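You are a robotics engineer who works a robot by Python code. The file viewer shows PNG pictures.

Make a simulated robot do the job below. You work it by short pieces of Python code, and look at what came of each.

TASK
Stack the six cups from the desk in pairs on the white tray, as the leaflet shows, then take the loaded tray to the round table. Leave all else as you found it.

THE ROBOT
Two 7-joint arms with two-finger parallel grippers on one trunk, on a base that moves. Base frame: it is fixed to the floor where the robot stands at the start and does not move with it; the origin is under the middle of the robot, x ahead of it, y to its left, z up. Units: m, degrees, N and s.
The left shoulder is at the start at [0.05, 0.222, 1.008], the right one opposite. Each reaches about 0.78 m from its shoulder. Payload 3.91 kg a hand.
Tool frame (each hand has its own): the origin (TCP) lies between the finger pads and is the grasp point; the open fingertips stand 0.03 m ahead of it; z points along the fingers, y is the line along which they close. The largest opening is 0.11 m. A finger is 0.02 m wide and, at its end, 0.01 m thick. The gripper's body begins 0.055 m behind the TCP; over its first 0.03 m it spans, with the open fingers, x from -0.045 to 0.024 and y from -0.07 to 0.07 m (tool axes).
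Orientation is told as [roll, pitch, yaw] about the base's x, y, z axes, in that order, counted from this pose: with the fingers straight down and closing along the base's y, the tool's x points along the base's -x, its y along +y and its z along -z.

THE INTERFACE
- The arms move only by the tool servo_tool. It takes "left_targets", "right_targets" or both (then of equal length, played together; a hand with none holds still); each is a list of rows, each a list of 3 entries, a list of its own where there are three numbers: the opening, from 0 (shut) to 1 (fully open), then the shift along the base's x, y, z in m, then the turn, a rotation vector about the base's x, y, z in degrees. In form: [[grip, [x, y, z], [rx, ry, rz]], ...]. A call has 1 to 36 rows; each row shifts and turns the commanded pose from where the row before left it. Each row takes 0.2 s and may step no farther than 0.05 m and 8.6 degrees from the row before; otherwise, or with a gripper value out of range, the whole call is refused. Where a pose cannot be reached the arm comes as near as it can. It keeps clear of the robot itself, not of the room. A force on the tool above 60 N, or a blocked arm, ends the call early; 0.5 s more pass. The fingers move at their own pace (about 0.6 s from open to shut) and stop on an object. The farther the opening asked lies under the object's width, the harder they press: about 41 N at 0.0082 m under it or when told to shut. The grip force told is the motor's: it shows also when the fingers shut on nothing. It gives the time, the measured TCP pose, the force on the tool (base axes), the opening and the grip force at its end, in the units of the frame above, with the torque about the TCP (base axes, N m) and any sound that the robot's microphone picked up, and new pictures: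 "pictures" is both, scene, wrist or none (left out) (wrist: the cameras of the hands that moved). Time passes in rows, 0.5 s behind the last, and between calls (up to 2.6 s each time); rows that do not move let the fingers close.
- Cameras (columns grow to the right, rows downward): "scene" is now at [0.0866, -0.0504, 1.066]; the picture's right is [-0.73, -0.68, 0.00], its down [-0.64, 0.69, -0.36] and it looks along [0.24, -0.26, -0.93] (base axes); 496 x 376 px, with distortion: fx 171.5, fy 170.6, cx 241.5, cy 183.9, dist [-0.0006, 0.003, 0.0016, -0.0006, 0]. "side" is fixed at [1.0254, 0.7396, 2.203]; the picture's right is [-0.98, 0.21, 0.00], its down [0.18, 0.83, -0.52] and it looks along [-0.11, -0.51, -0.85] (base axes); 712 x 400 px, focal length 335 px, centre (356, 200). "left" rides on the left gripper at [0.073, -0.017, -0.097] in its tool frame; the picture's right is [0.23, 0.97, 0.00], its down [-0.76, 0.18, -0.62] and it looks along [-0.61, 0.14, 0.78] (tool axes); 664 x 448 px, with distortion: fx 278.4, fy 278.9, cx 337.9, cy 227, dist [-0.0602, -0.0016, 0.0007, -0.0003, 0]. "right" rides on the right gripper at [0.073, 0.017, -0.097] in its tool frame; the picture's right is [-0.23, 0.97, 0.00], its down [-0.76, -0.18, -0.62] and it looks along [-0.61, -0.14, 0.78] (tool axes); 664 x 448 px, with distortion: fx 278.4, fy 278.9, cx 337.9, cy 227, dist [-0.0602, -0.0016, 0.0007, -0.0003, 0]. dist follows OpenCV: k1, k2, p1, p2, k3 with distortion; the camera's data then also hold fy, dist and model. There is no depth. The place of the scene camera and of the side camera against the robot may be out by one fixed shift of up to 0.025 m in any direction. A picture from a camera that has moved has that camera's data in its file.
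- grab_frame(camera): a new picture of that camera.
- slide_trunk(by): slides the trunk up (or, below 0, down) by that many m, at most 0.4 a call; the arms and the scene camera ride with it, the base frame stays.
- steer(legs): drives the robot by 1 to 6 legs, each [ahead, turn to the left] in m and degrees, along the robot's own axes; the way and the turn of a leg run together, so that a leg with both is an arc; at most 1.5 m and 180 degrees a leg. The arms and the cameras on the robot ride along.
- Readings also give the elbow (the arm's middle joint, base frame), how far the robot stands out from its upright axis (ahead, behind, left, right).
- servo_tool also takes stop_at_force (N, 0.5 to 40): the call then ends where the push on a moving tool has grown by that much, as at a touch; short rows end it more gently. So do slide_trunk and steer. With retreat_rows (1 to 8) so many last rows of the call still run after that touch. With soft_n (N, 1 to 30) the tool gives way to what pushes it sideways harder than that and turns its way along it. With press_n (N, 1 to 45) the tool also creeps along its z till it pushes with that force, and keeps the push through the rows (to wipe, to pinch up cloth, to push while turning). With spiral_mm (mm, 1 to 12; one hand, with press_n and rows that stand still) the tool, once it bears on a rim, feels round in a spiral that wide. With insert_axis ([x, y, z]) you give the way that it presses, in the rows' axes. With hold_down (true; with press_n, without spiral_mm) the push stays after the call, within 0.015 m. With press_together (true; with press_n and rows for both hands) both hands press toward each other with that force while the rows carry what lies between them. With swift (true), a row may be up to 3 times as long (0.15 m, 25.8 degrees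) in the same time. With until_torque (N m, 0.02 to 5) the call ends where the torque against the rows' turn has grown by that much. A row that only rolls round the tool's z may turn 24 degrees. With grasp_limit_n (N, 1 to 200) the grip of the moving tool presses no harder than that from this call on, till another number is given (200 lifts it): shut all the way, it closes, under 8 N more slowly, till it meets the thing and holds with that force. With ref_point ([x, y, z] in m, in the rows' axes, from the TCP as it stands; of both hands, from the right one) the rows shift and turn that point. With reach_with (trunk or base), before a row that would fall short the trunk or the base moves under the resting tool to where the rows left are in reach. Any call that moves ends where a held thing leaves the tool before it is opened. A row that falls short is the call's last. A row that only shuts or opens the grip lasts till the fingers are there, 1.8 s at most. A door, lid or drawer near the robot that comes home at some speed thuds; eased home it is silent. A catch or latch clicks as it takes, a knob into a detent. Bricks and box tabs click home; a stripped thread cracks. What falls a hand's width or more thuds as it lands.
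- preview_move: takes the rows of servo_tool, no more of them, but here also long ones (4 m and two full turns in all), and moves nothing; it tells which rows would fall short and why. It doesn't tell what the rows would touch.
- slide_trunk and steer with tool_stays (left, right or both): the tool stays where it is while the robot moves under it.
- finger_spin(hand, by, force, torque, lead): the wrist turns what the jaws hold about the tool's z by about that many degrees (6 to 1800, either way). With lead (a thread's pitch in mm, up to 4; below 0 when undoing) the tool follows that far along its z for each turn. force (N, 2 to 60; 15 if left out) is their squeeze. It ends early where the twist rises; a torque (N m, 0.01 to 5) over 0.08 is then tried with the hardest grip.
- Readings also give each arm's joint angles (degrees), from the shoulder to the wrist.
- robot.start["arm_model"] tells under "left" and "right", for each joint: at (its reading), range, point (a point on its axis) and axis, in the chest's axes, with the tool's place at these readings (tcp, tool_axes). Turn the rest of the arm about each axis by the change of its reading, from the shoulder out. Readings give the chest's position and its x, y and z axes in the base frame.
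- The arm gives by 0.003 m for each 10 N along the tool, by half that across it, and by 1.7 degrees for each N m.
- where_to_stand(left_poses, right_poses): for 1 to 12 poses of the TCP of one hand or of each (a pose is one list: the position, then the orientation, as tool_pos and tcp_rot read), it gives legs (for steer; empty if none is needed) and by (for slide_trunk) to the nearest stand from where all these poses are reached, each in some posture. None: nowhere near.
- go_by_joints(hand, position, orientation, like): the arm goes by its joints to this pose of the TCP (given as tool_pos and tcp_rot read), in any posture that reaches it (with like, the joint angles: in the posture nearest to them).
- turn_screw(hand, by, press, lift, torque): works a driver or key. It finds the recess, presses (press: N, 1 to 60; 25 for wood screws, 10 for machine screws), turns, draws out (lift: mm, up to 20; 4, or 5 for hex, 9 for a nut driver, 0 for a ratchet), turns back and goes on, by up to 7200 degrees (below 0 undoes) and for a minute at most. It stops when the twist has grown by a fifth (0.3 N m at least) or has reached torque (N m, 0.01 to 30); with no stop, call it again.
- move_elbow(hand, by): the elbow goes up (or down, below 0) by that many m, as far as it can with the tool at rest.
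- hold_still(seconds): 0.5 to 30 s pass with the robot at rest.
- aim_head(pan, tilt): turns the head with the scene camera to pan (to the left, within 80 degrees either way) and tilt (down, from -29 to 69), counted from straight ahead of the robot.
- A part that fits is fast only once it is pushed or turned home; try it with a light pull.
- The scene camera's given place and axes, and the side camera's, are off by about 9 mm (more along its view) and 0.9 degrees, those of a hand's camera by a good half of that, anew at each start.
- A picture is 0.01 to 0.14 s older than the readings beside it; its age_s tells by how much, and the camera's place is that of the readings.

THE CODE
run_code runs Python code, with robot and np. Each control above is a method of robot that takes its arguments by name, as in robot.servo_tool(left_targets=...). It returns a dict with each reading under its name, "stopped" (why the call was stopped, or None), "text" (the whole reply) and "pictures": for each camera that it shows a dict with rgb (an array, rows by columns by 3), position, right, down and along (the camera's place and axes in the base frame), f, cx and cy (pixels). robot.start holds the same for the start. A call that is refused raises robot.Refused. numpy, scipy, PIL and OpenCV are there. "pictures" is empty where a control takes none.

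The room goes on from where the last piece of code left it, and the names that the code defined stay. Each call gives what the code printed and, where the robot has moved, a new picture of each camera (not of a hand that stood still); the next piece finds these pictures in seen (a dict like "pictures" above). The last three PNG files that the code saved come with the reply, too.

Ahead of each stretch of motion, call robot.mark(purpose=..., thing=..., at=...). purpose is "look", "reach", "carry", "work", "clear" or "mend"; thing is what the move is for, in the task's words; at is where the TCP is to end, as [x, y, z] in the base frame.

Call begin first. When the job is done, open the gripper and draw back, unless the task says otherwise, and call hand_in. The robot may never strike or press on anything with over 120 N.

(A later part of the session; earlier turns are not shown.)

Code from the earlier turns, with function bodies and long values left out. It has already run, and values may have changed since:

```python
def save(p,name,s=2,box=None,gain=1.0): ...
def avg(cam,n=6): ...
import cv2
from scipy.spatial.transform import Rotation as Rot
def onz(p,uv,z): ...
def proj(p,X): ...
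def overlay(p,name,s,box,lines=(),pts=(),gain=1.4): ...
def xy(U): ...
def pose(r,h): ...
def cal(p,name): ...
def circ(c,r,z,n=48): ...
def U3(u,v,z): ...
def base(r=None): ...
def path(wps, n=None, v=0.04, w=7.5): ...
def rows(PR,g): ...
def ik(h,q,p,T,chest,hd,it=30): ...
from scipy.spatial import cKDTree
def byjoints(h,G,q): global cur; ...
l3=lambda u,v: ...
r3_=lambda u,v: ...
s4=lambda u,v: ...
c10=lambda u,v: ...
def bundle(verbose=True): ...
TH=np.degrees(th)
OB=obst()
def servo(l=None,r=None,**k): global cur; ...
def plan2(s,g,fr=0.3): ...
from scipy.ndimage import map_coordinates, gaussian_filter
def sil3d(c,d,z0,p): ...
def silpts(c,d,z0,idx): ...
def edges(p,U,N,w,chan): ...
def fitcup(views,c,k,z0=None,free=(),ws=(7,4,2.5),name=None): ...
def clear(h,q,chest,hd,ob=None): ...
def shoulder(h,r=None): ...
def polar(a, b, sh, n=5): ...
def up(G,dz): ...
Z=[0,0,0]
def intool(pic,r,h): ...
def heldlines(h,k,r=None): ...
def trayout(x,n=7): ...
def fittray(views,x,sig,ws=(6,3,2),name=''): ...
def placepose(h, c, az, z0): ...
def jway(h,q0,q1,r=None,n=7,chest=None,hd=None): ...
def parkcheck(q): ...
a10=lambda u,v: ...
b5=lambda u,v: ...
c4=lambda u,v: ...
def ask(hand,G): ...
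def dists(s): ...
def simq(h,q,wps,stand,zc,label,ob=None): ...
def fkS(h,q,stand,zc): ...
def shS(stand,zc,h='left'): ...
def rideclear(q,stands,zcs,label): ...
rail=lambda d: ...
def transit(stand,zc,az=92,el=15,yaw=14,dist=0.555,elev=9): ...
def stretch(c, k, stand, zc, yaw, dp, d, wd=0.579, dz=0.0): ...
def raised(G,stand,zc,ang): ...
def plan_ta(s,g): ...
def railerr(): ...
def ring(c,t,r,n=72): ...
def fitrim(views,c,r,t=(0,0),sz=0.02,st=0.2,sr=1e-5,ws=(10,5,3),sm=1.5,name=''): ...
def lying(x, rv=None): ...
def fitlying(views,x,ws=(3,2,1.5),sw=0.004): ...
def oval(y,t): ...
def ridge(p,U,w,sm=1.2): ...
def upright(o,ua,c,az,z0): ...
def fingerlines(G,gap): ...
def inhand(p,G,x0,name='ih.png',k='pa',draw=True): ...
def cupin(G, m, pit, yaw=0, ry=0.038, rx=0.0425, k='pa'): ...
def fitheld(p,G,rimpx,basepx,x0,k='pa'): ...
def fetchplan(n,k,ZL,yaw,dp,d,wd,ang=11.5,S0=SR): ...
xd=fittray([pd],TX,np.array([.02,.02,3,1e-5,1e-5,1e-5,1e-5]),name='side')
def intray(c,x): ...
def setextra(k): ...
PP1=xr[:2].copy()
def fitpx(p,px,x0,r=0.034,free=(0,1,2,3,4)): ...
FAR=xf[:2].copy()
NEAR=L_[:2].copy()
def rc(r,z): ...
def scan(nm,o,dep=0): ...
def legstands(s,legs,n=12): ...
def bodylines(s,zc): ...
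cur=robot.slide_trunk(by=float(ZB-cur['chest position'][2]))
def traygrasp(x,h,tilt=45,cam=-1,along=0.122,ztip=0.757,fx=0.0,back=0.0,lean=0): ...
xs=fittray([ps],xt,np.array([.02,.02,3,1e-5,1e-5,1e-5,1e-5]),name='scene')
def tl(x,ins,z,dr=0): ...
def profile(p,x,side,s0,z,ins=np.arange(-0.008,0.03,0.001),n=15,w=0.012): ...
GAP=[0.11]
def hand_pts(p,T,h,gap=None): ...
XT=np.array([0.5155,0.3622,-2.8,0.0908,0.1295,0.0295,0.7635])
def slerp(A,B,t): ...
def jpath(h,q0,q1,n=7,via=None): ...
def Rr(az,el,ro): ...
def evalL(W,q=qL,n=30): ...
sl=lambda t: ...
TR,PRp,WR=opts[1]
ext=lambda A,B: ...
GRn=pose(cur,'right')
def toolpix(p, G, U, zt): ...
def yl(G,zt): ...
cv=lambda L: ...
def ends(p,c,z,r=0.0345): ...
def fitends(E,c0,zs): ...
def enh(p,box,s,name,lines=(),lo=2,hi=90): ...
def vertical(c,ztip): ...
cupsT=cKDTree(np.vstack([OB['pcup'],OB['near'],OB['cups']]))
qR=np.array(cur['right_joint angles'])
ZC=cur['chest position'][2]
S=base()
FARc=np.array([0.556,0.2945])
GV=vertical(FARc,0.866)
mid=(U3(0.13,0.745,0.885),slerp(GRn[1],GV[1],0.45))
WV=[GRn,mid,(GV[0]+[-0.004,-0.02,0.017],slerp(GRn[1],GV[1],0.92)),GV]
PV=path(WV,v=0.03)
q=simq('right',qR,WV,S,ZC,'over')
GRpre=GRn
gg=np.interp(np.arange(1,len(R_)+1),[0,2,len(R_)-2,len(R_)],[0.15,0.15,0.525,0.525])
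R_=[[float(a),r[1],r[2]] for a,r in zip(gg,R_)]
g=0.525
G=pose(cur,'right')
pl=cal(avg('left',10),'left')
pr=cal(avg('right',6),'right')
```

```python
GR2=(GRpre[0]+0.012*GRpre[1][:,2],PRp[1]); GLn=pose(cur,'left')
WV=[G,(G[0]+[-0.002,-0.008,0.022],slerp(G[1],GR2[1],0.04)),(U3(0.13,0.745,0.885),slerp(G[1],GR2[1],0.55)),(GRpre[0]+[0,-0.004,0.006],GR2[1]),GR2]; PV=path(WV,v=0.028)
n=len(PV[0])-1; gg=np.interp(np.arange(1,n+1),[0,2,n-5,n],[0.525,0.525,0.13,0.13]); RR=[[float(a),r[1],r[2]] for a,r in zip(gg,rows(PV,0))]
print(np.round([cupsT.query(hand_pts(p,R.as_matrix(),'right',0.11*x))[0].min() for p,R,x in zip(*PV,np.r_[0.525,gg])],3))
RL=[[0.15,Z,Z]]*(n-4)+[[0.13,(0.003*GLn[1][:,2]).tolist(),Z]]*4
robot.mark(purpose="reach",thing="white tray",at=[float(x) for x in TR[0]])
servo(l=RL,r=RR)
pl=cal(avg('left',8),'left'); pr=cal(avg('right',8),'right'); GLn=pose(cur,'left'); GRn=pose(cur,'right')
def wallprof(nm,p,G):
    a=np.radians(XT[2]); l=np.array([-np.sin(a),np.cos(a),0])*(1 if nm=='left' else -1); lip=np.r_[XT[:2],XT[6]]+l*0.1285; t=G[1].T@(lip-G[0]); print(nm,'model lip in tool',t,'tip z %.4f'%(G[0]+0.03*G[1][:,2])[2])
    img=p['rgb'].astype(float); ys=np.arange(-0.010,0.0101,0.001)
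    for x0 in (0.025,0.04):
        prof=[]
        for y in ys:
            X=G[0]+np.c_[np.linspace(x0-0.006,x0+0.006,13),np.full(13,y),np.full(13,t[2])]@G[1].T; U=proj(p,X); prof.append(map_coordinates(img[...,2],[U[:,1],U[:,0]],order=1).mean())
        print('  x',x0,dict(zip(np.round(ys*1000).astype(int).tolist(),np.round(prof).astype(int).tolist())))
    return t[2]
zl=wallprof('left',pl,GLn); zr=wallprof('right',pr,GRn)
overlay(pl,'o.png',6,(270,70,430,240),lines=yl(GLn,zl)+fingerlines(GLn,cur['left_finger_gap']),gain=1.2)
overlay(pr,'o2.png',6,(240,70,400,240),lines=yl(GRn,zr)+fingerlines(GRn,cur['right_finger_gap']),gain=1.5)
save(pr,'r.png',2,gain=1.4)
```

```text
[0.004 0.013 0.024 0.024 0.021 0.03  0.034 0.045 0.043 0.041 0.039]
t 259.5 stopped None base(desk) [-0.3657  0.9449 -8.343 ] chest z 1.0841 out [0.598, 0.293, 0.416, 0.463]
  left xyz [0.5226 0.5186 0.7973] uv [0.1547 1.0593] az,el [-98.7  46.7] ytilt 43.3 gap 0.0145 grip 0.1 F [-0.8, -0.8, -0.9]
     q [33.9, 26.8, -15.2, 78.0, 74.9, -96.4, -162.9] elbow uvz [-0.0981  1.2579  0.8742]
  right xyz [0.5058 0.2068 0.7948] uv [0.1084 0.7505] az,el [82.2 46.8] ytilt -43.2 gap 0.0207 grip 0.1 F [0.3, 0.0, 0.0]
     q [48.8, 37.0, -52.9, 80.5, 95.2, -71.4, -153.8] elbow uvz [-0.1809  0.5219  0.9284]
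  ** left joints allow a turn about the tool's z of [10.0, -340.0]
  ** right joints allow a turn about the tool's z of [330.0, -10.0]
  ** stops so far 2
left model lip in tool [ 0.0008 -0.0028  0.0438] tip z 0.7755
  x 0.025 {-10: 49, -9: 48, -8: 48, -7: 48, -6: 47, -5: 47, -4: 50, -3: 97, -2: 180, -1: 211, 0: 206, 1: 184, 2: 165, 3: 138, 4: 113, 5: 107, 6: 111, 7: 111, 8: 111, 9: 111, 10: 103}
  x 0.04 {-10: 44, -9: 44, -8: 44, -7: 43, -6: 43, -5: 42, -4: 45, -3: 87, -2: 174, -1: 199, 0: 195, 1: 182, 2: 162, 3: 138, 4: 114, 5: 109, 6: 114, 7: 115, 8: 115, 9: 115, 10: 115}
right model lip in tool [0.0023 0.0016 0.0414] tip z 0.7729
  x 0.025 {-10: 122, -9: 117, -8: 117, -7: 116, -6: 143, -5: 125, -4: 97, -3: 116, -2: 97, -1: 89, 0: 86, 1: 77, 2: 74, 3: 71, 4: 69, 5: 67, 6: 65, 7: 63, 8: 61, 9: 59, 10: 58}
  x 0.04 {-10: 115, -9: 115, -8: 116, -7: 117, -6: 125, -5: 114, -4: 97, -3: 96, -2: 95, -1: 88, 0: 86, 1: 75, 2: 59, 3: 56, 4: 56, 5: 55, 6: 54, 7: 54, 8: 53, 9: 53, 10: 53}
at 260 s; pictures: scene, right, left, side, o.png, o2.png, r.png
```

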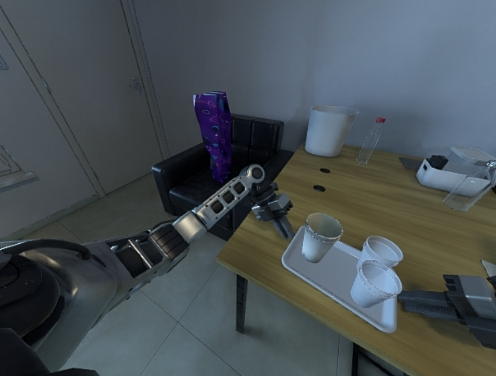

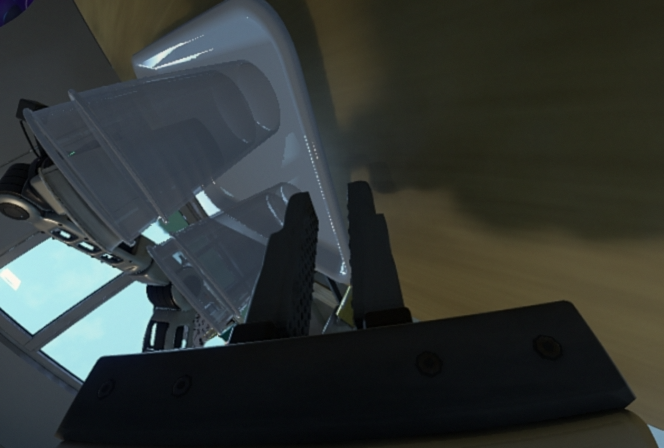

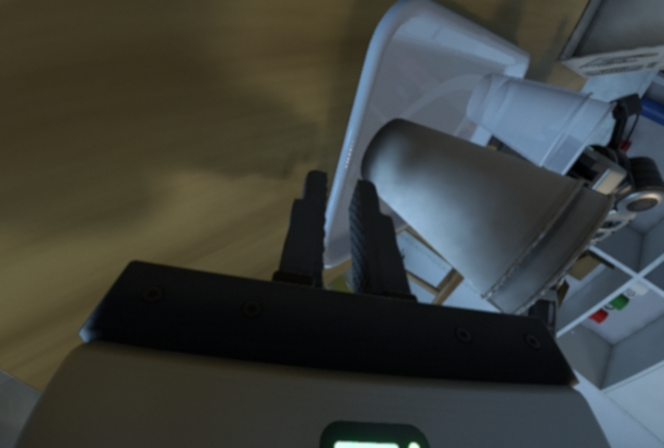

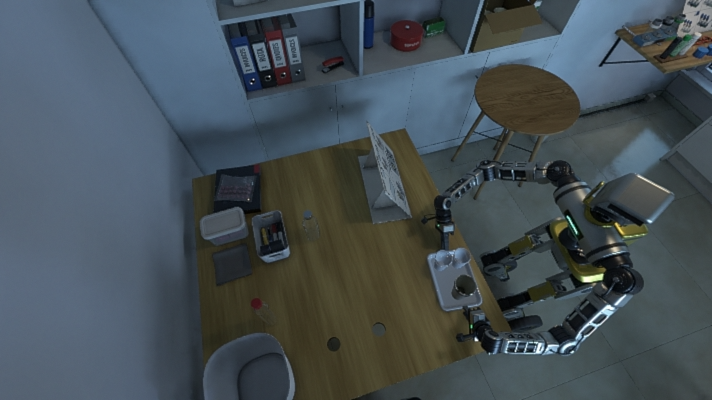

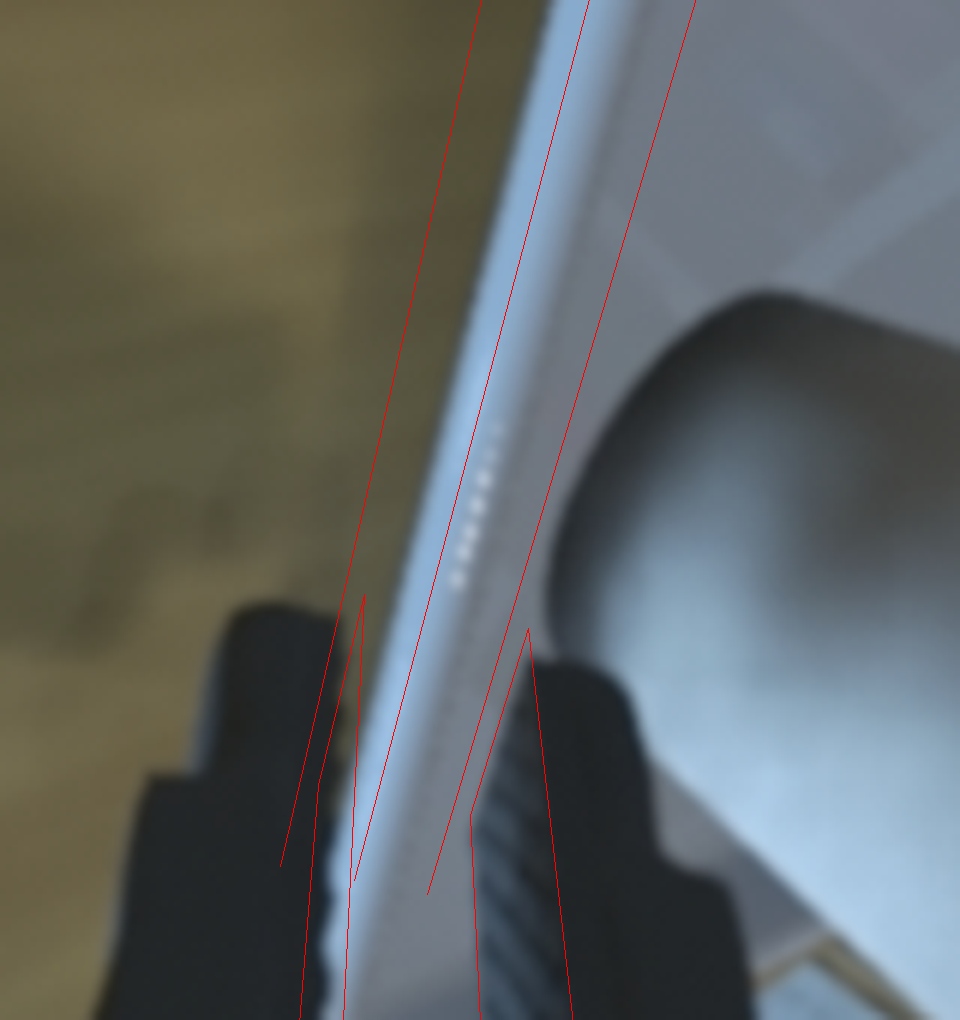

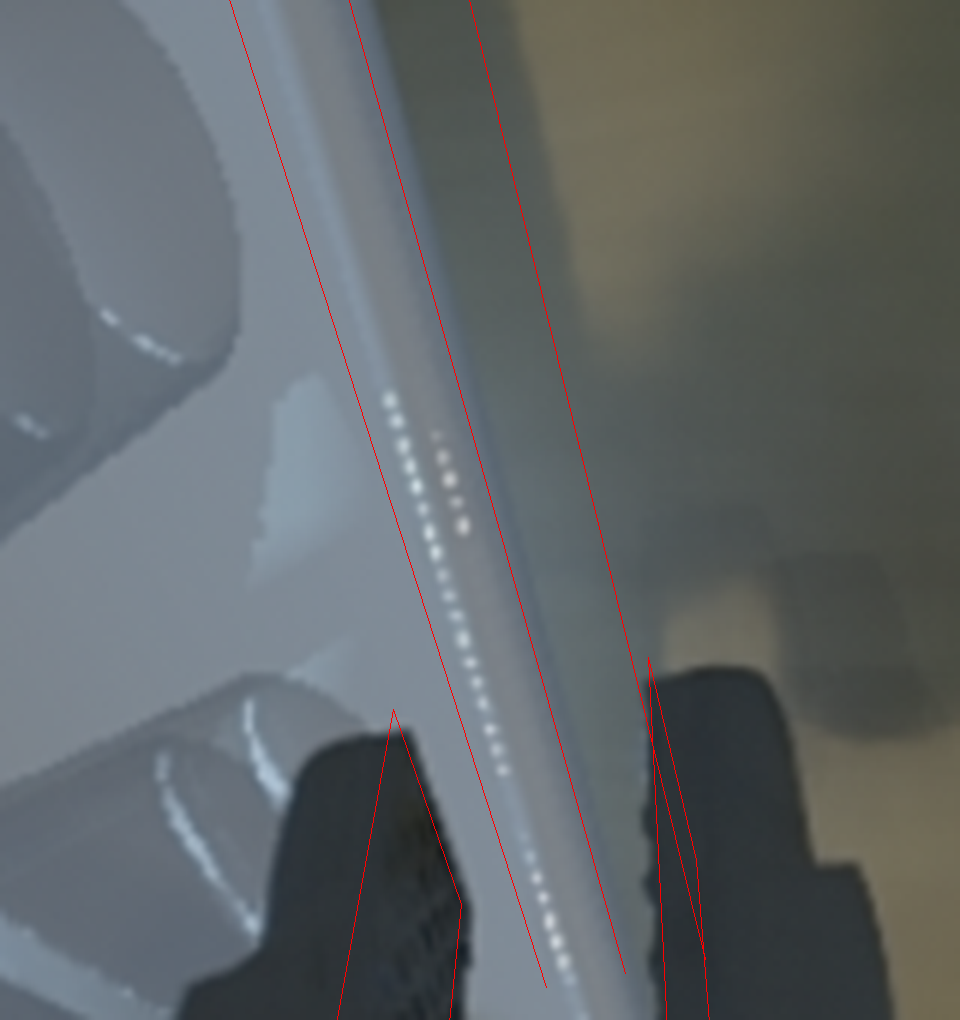

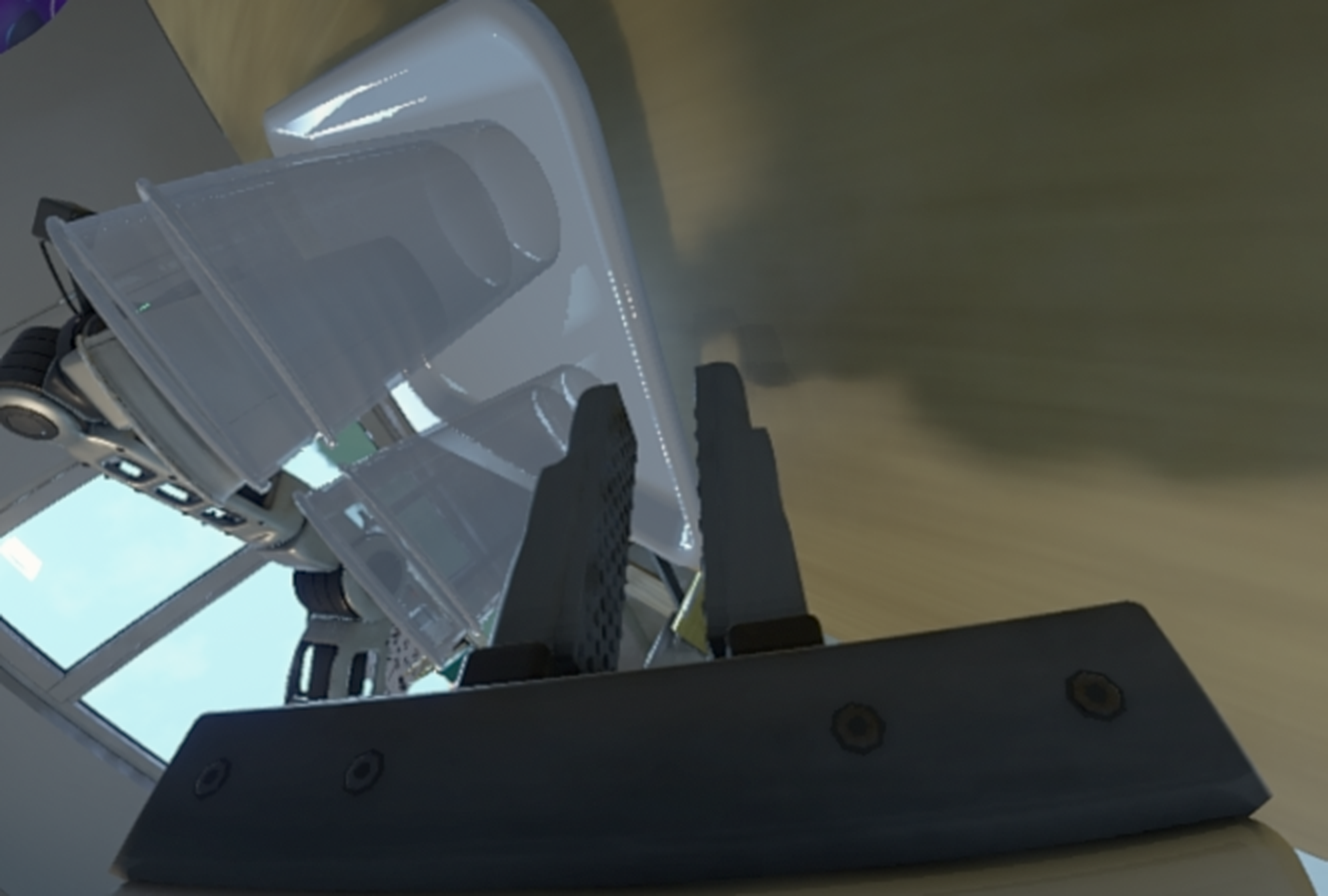

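```python
dL=GLn[1]@np.array([0,0.001,0.0228]); dR=GRn[1]@np.array([0,-0.0007,0.0192])
RL=[[0.10,(dL*w).tolist(),Z] for w in (0.15,0.22,0.22,0.17,0.13,0.11)]; RR=[[0.10,(dR*w).tolist(),Z] for w in (0.08,0.22,0.25,0.2,0.14,0.11)]
servo(l=RL,r=RR,stop_at_force=4.0,grasp_limit_n=20)
pl=cal(avg('left',8),'left'); pr=cal(avg('right',8),'right'); GLn=pose(cur,'left'); GRn=pose(cur,'right')
zl=wallprof('left',pl,GLn); zr=wallprof('right',pr,GRn)
save(pl,'l.png',6,box=(260,90,420,260),gain=1.3); save(pr,'r.png',6,box=(250,100,410,270),gain=1.6)
ps=cal(avg('scene',6),'scene'); save(ps,'s.png',6,box=(250,190,460,350),gain=1.3)
```

```text
t 261.2 stopped stopped in row 6 (left hand): the force on the tool changed by as much as was asked; the commanded pose now lies on the row's line, as far along as the tool got base(desk) [-0.3657  0.9449 -8.343 ] chest z 1.0841 out [0.597, 0.293, 0.41, 0.456]
  left xyz [0.5214 0.5063 0.7858] uv [0.1523 1.0472] az,el [-98.7  46.7] ytilt 43.3 gap 0.0107 grip 0.6 F [-0.2, 0.2, 0.7]
     q [33.2, 25.5, -16.2, 77.6, 73.8, -94.6, -163.1] elbow uvz [-0.099   1.2505  0.8708]
  right xyz [0.5054 0.2165 0.7863] uv [0.1089 0.7602] az,el [82.3 46.8] ytilt -43.2 gap 0.011 grip 0.1 F [0.0, 0.4, 0.2]
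     q [48.3, 35.5, -53.5, 79.7, 94.1, -70.4, -153.7] elbow uvz [-0.1783  0.5258  0.9283]
  ** left joints allow a turn about the tool's z of [10.0, -350.0]
  ** right joints allow a turn about the tool's z of [330.0, -10.0]
  ** stops so far 2
  ** stopped in row 6 (left hand) the force on the tool changed by as much as was asked; the commanded pose now lies on the row's line, as far along as the tool got
left model lip in tool [ 0.0013 -0.0039  0.027 ] tip z 0.7640
  x 0.025 {-10: 43, -9: 43, -8: 44, -7: 43, -6: 43, -5: 43, -4: 42, -3: 58, -2: 148, -1: 209, 0: 222, 1: 198, 2: 185, 3: 160, 4: 126, 5: 112, 6: 115, 7: 116, 8: 118, 9: 116, 10: 88}
  x 0.04 {-10: 44, -9: 43, -8: 43, -7: 42, -6: 41, -5: 40, -4: 39, -3: 50, -2: 137, -1: 201, 0: 204, 1: 195, 2: 178, 3: 155, 4: 129, 5: 115, 6: 122, 7: 125, 8: 124, 9: 124, 10: 124}
right model lip in tool [0.0032 0.0028 0.0286] tip z 0.7644
  x 0.025 {-10: 123, -9: 122, -8: 121, -7: 121, -6: 121, -5: 140, -4: 127, -3: 101, -2: 120, -1: 99, 0: 92, 1: 89, 2: 79, 3: 73, 4: 70, 5: 68, 6: 65, 7: 63, 8: 60, 9: 58, 10: 57}
  x 0.04 {-10: 127, -9: 127, -8: 125, -7: 123, -6: 121, -5: 129, -4: 122, -3: 101, -2: 100, -1: 99, 0: 91, 1: 89, 2: 80, 3: 65, 4: 62, 5: 61, 6: 60, 7: 59, 8: 58, 9: 57, 10: 56}
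at 261 s; pictures: scene, right, left, side, l.png, r.png, s.png
```

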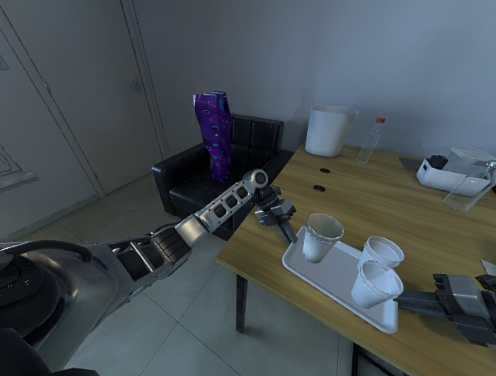

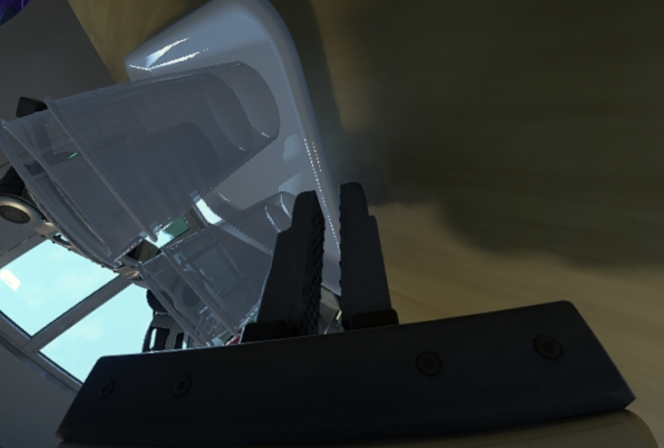

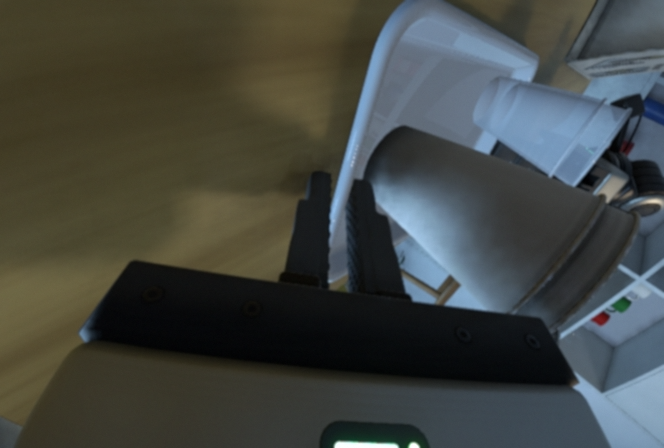

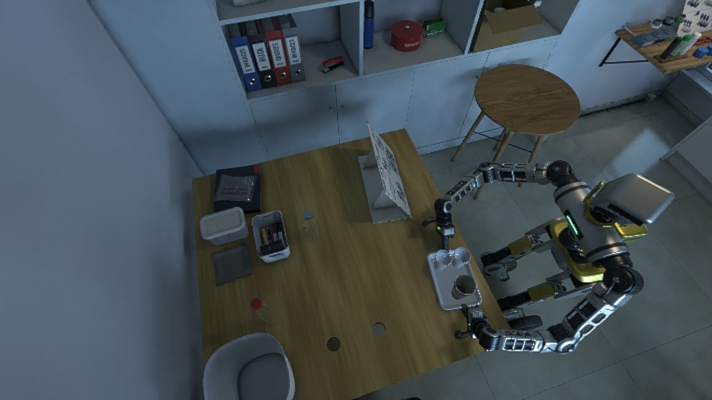

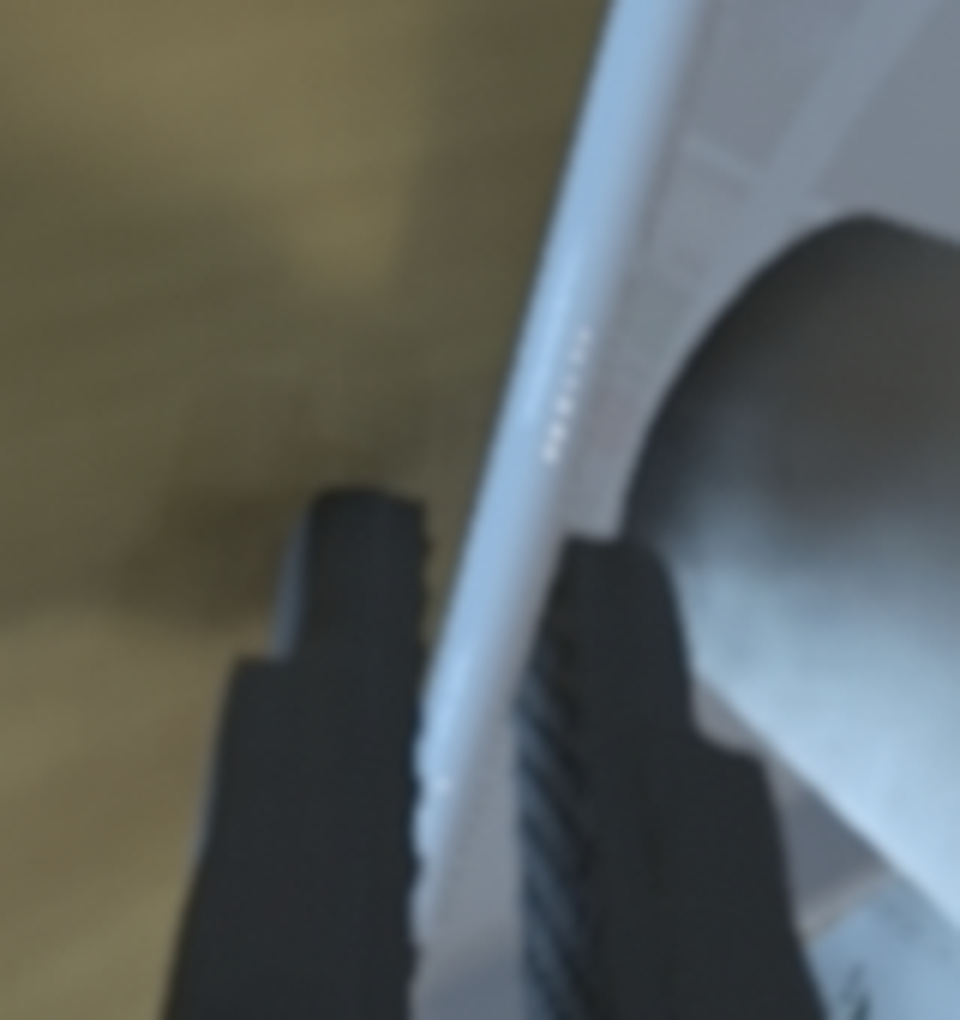

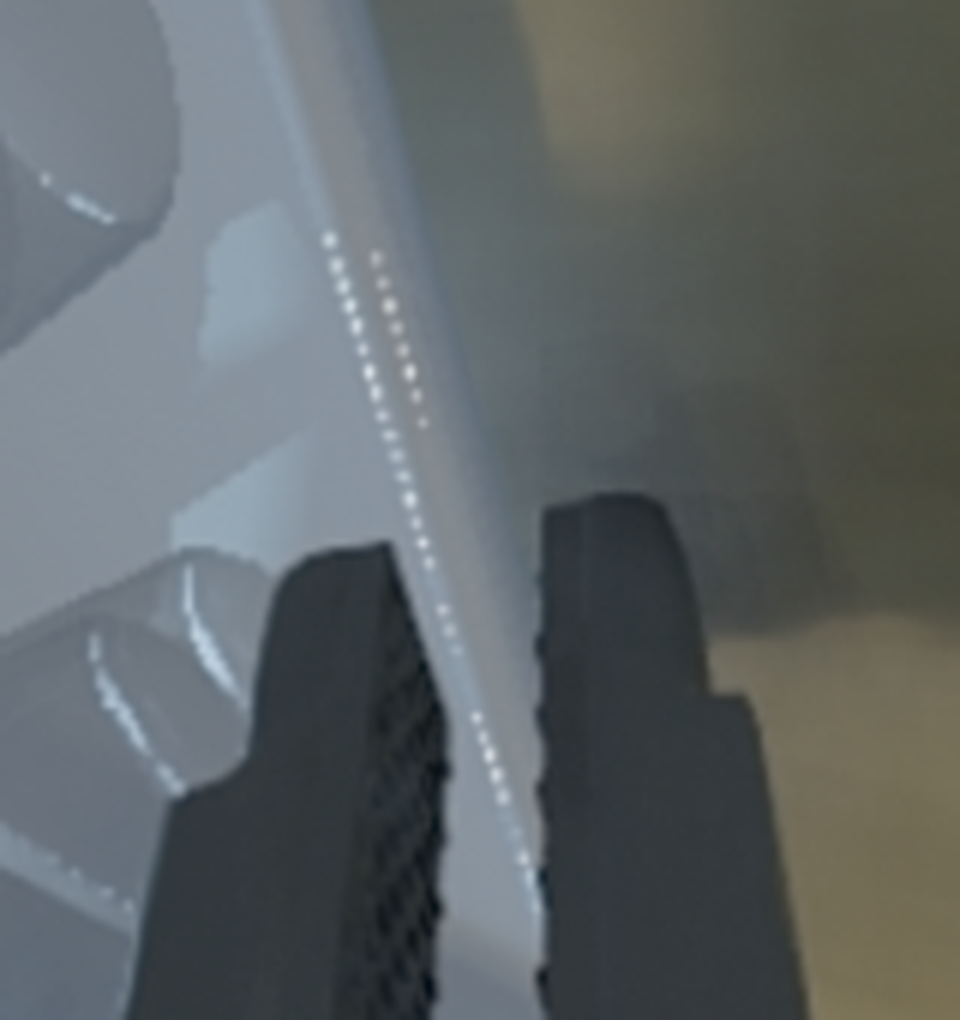

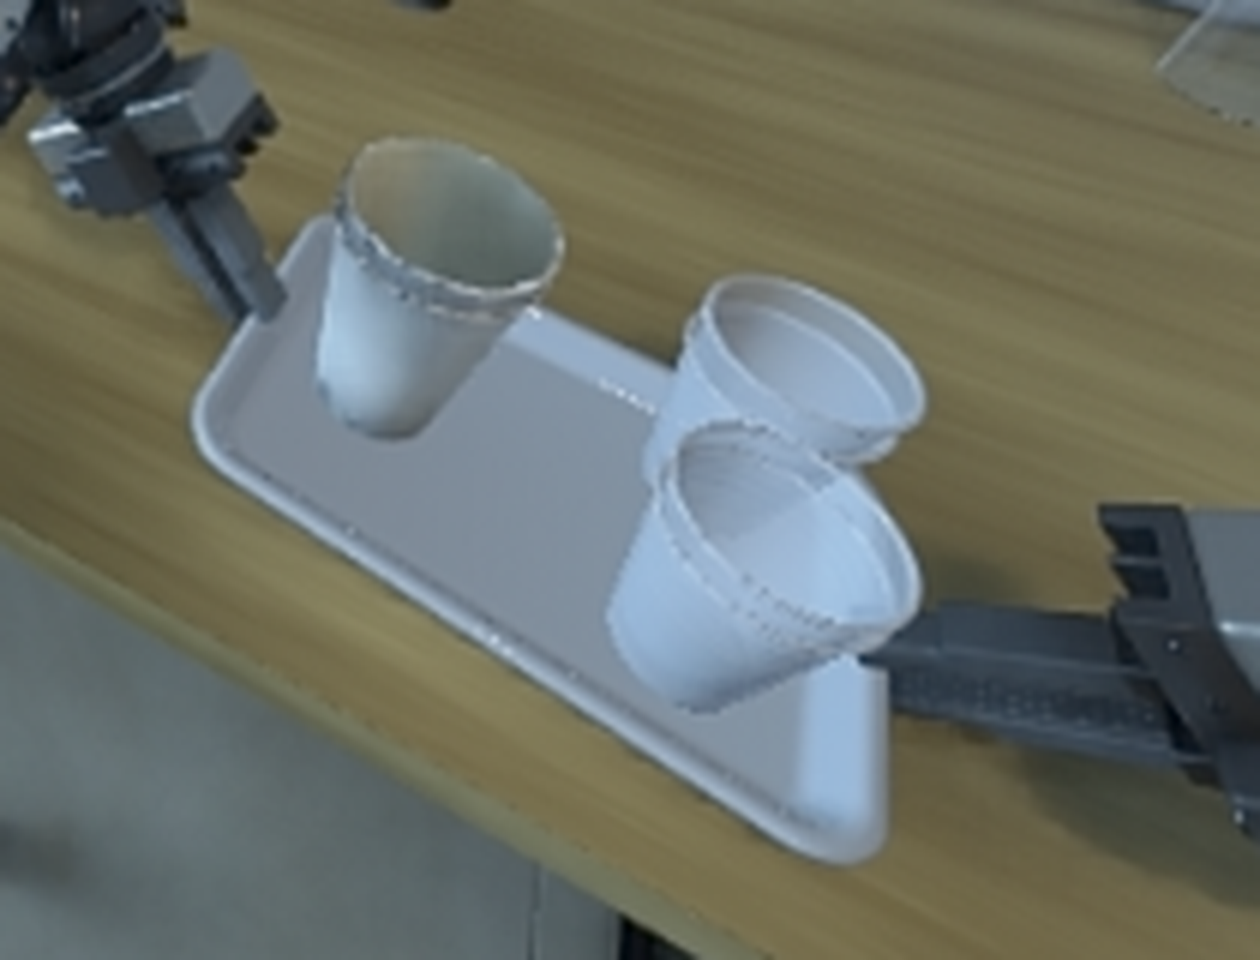

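```python
print(cur['text'][:900])
pd=cal(avg('side',12),'side'); xd2=fittray([pd],xd,np.array([.02,.02,3,1e-5,1e-5,1e-5,1e-5]),name='side now'); print('before',xd[:3])
ps=cal(avg('scene',10),'scene'); xs2=fittray([ps],xs,np.array([.02,.02,3,1e-5,1e-5,1e-5,1e-5]),name='scene now'); print('before',xs[:3])
for h,G in (('left',GLn),('right',GRn)):
    a=np.radians(XT[2]); l=np.array([-np.sin(a),np.cos(a),0])*(1 if h=='left' else -1)
    for nm,y in (('upper',0.006),('lower',-0.006),('lower outer',-0.016)):
        X=G[0]+0.03*G[1][:,2]+y*G[1][:,1]*np.sign(G[1][2,1]); print(h,nm,'along %.4f z %.4f'%((X-np.r_[XT[:2],0])@l,X[2]))
enh(pl,(330,0,560,130),6,'l.png',lo=2,hi=99.5); enh(pr,(110,0,330,130),6,'r.png',lo=2,hi=97)
```

```text
time: 261.2
left_tool_pos: [0.5214, 0.5063, 0.7858]
left_tcp_rot: [43.3, -0.2, 177.0]
left_force: [-0.2, 0.2, 0.7]
left_moment: [-0.05, -0.01, 0.02]
left_finger_gap: 0.0107
left_grasp_force: 0.6
left_joint angles: [33.2, 25.5, -16.2, 77.6, 73.8, -94.6, -163.1]
left_elbow: [0.2519, 0.6848, 0.8708]
right_tool_pos: [0.5054, 0.2165, 0.7863]
right_tcp_rot: [-43.2, -0.3, 177.4]
right_force: [0.0, 0.4, 0.2]
right_moment: [-0.04, -0.01, 0.01]
right_finger_gap: 0.011
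right_grasp_force: 0.1
right_joint angles: [48.3, 35.5, -53.5, 79.7, 94.1, -70.4, -153.7]
right_elbow: [0.2417, -0.0441, 0.9283]
left joints allow a turn about the tool's z of: [10.0, -350.0]
right joints allow a turn about the tool's z of: [330.0, -10.0]
trunk travel left (down, up): [-0.326, 0.156]
robot x, y, heading: [0.0154, 0.3553, -2.9]
stands out: [0.597, 0.293, 0.41, 0.456]
chest position: [0.0178, 0.354, 1.0841]
chest axes:
tray side now [ 0.5155  0.3618 -2.9939  0.0908  0.1295  0.0295  0.7628] med px 0.24 [86]
before [ 0.5156  0.3644 -2.8099]
tray scene now [ 0.5141  0.3574 -2.7109  0.0908  0.1295  0.0295  0.7628] med px 0.01 [68]
before [ 0.5141  0.3598 -2.8363]
left upper along 0.1193 z 0.7681
left lower along 0.1280 z 0.7599
left lower outer along 0.1353 z 0.7530
right upper along 0.1211 z 0.7685
right lower along 0.1299 z 0.7603
right lower outer along 0.1371 z 0.7535
at 261 s; pictures: l.png, r.png
```

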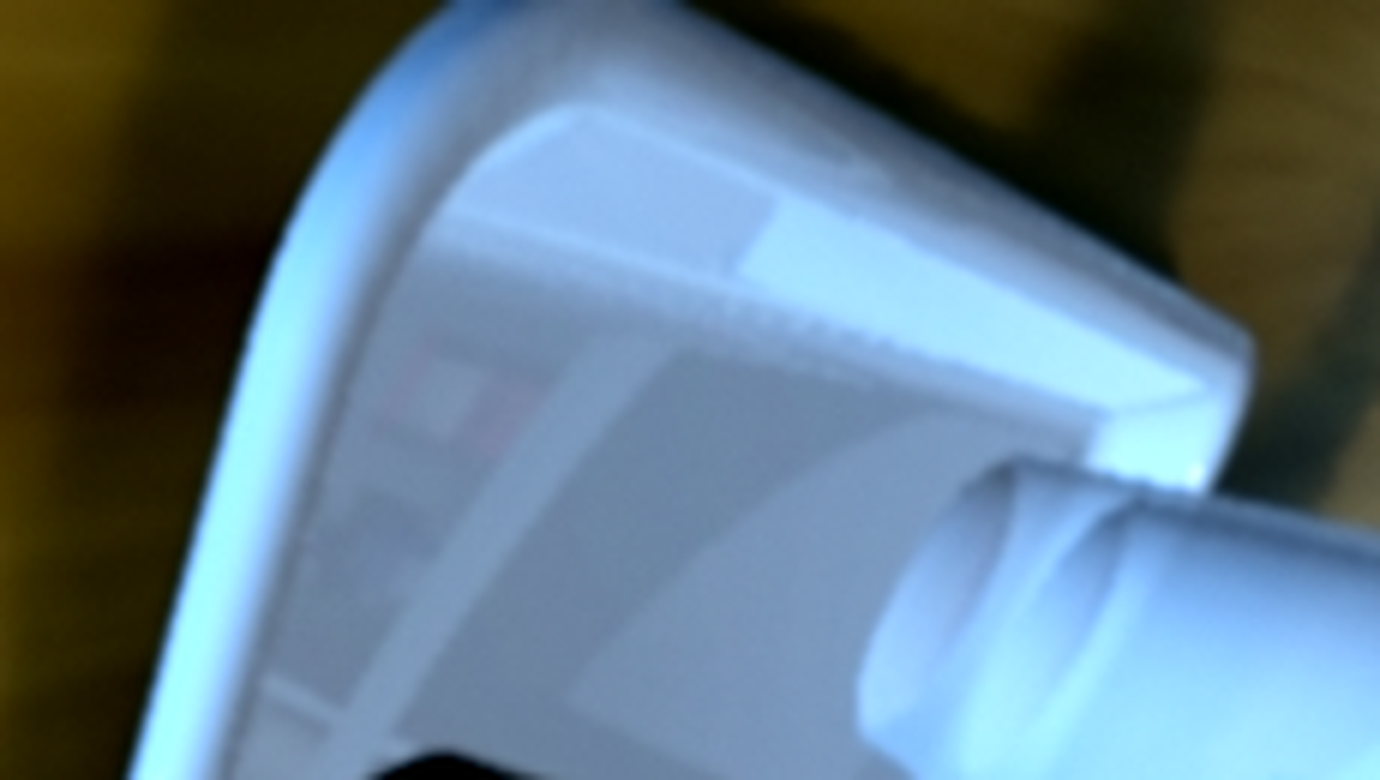

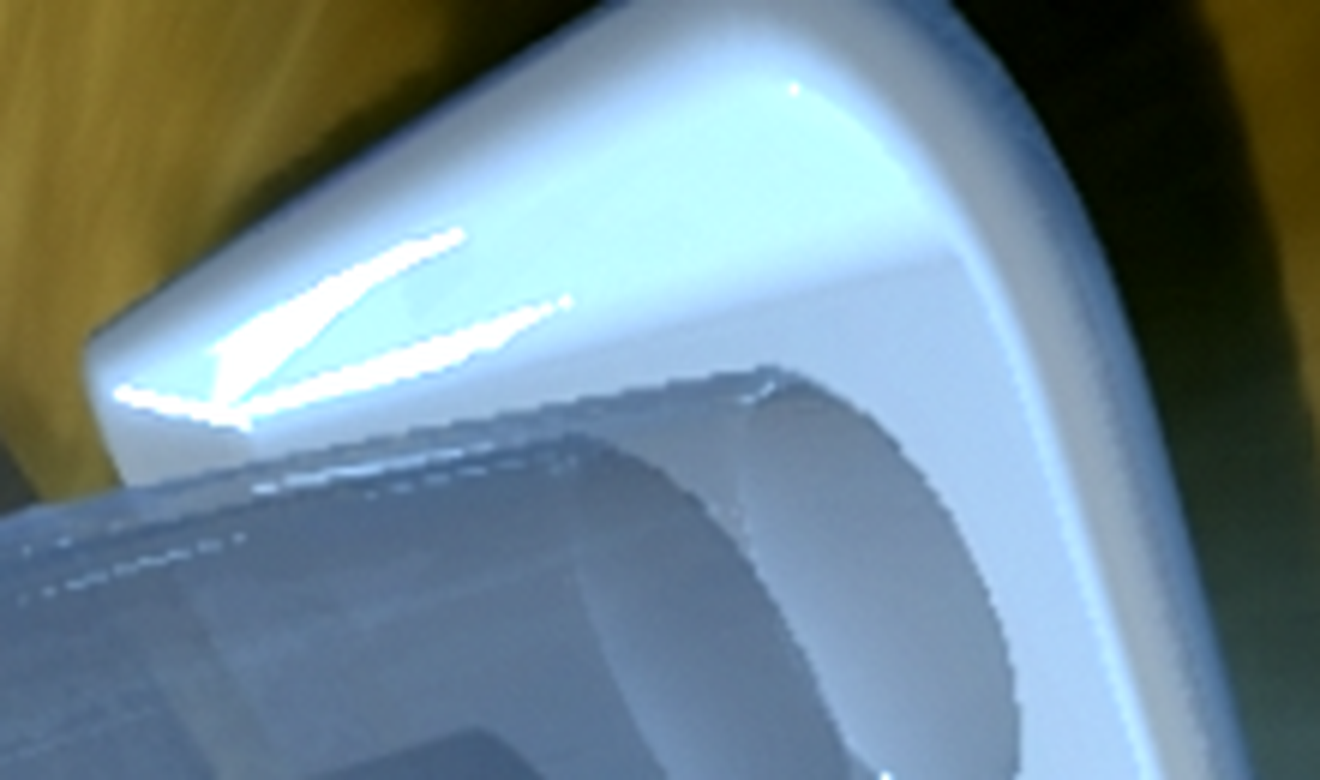

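```python
def toolx(p,G,U,xt_):
    a=np.array(p['position']); b=np.ravel(onz(p,U,a[2]-0.05)); o=G[1].T@(a-G[0]); d=G[1].T@(b-a); return o+d*(xt_-o[0])/d[0]
def raytool(p,G,U):
    K=np.array([[278.4,0,337.9],[0,278.9,227],[0,0,1]]); n=cv2.undistortPoints(np.array([[U]],float),K,np.array([-0.0602,-0.0016,0.0007,-0.0003,0]))[0,0]
    d=n[0]*np.array(p['right'])+n[1]*np.array(p['down'])+np.array(p['along']); return G[1].T@(np.array(p['position'])-G[0]),G[1].T@d
for U in ((131,260),(541,317),(80,333),(578,383)):
    o,d=raytool(pl,GLn,U); print(U,(o+d*(0.024-o[0])/d[0]).round(4))
XT2=XT.copy(); XT2[1]-=0.0025
dxy=np.array([0,-0.0025]); PP2=PP1+dxy; 
OB['pcup']=np.vstack([circ(PP2,0.0425,0.877,72),circ(PP2,0.0425,0.862,72)]+[circ(PP2,0.028+0.0135*f,0.751+0.111*f,48) for f in np.linspace(0,1,12)])
OB['near']=np.vstack([circ(NEAR+dxy,0.0357,0.850,72)]+[circ(NEAR+dxy,0.0222+0.0135*f,0.751+0.083*f,48) for f in np.linspace(0,1,10)])
OB['cups']=np.vstack([circ(FARc+dxy,0.0357,0.854,72)]+[circ(FARc+dxy,0.0222+0.0135*f,0.751+0.083*f,48) for f in np.linspace(0,1,10)])
cupsT=cKDTree(np.vstack([OB['pcup'],OB['near'],OB['cups']]))
def cornerof(G,g): s=np.sign(G[1][2,1]); return G[0]+0.03*G[1][:,2]-s*g/2*G[1][:,1]
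def poseC(h,C,t,g):
    T=traygrasp(XT2,h,tilt=t,cam=1)[1]; s=np.sign(T[2,1]); return C-0.03*T[:,2]+s*g/2*T[:,1],T
aa=np.radians(XT2[2]); lv=np.array([-np.sin(aa),np.cos(aa),0]); LV={'left':lv,'right':-lv}
C0={'left':cornerof(GLn,0.0117),'right':cornerof(GRn,0.012)}; print({h:((C0[h]-np.r_[XT2[:2],0])@LV[h],C0[h][2]) for h in C0})
def dense(p,T,g,w):
    L=[(x,s*w,z) for x in np.linspace(-.045,.024,15) for s in (-1,1) for z in np.linspace(-.055,-.11,8)]+[(x,s*(g/2+(0.01 if z>0.008 else 0.016)),z) for x in (-.01,0,.01) for s in (-1,1) for z in np.linspace(-.05,.03,17)]
    return p+np.array(L)@T.T
for t in (33,36,39):
    for h in ('left','right'):
        C=C0[h]+0.001*LV[h]; C[2]=0.7552; Gx=poseC(h,C,t,0.023)
        print(t,h,'clear (0.07 / 0.063 wide body) %.4f %.4f'%tuple(cupsT.query(dense(*Gx,0.023,w))[0].min() for w in (0.07,0.063)),end='  '); q,e=ik(h,cur[h+'_joint angles'],*Gx,np.r_[xy(S[:2]),ZC],S[2]+TH); print(q.round(),e<1e-3)
```

```text
(131, 260) [ 0.024  -0.0527 -0.0581]
(541, 317) [ 0.024   0.0527 -0.0568]
(80, 333) [ 0.024  -0.0522 -0.076 ]
(578, 383) [ 0.024   0.0521 -0.0752]
{'left': (np.float64(0.130396527744648), np.float64(0.7599549373635839)), 'right': (np.float64(0.12736039336462882), np.float64(0.760324014619047))}
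33 left clear (0.07 / 0.063 wide body) 0.0063 0.0089  [  36.   25.  -22.   81.   66.  -96. -157.] True
33 right clear (0.07 / 0.063 wide body) 0.0167 0.0167  [  53.   34.  -59.   82.   86.  -73. -145.] True
36 left clear (0.07 / 0.063 wide body) 0.0096 0.0102  [  35.   25.  -21.   80.   68.  -95. -158.] True
36 right clear (0.07 / 0.063 wide body) 0.0171 0.0171  [  52.   35.  -57.   82.   88.  -72. -147.] True
39 left clear (0.07 / 0.063 wide body) 0.0108 0.0108  [  34.   25.  -19.   79.   70.  -95. -160.] True
39 right clear (0.07 / 0.063 wide body) 0.0176 0.0176  [  50.   35.  -56.   81.   90.  -71. -150.] True
at 261 s; pictures: none, as the robot has not moved
```

```python
g1=0.022; RW={}; GA={}
for h,G in (('left',GLn),('right',GRn)):
    Ca=C0[h]+0.0035*LV[h]; Ca[2]=0.7570; A=poseC(h,Ca,35,g1+0.001)
    Cb=C0[h]+0.0012*LV[h]; Cb[2]=0.7552; B=poseC(h,Cb,33,g1+0.001); GA[h]=B
    RW[h]=rows(path([G,A],n=3),g1/0.11)+rows(path([A,B],n=2),g1/0.11); print(h,A[0]-G[0],B[0]-A[0])
robot.mark(purpose="reach",thing="white tray",at=[float(x) for x in GA['left'][0]])
servo(l=RW['left'],r=RW['right'],stop_at_force=4.0)
GLn=pose(cur,'left'); GRn=pose(cur,'right')
for h,G in (('left',GLn),('right',GRn)):
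    C=cornerof(G,cur[h+'_finger_gap']+0.001); print(h,'corner along %.4f z %.4f'%((C-np.r_[XT2[:2],0])@LV[h],C[2]))
pl=cal(avg('left',6),'left'); pr=cal(avg('right',6),'right')
save(pl,'l.png',2,gain=1.3); save(pr,'r.png',2,gain=1.6)
ps=cal(avg('scene',6),'scene'); save(ps,'s.png',6,box=(250,190,460,350),gain=1.3)
```

```text
left [-0.0004 -0.005   0.0024] [-0.0002 -0.0034 -0.0015]
right [0.     0.0049 0.0019] [ 0.0002  0.0034 -0.0015]
t 262.7 stopped None base(desk) [-0.3657  0.9449 -8.343 ] chest z 1.0841 out [0.596, 0.293, 0.412, 0.448]
  left xyz [0.5209 0.4972 0.7865] uv [0.1509 1.0382] az,el [-98.2  57.4] ytilt 32.6 gap 0.0216 grip 0.0 F [0.7, 0.6, -0.2]
     q [35.8, 25.6, -22.1, 82.0, 66.2, -96.0, -156.5] elbow uvz [-0.093   1.2522  0.8738]
  right xyz [0.5072 0.2271 0.7871] uv [0.1117 0.7706] az,el [81.5 57.4] ytilt -32.6 gap 0.0215 grip 0.1 F [0.8, 0.0, 1.4]
     q [53.0, 33.8, -58.7, 82.8, 84.7, -73.2, -143.3] elbow uvz [-0.1568  0.5348  0.9367]
  ** left joints allow a turn about the tool's z of [20.0, -340.0]
  ** right joints allow a turn about the tool's z of [320.0, -20.0]
  ** stops so far 2
left corner along 0.1310 z 0.7551
right corner along 0.1262 z 0.7558
at 263 s; pictures: scene, right, left, side, l.png, r.png, s.png
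```

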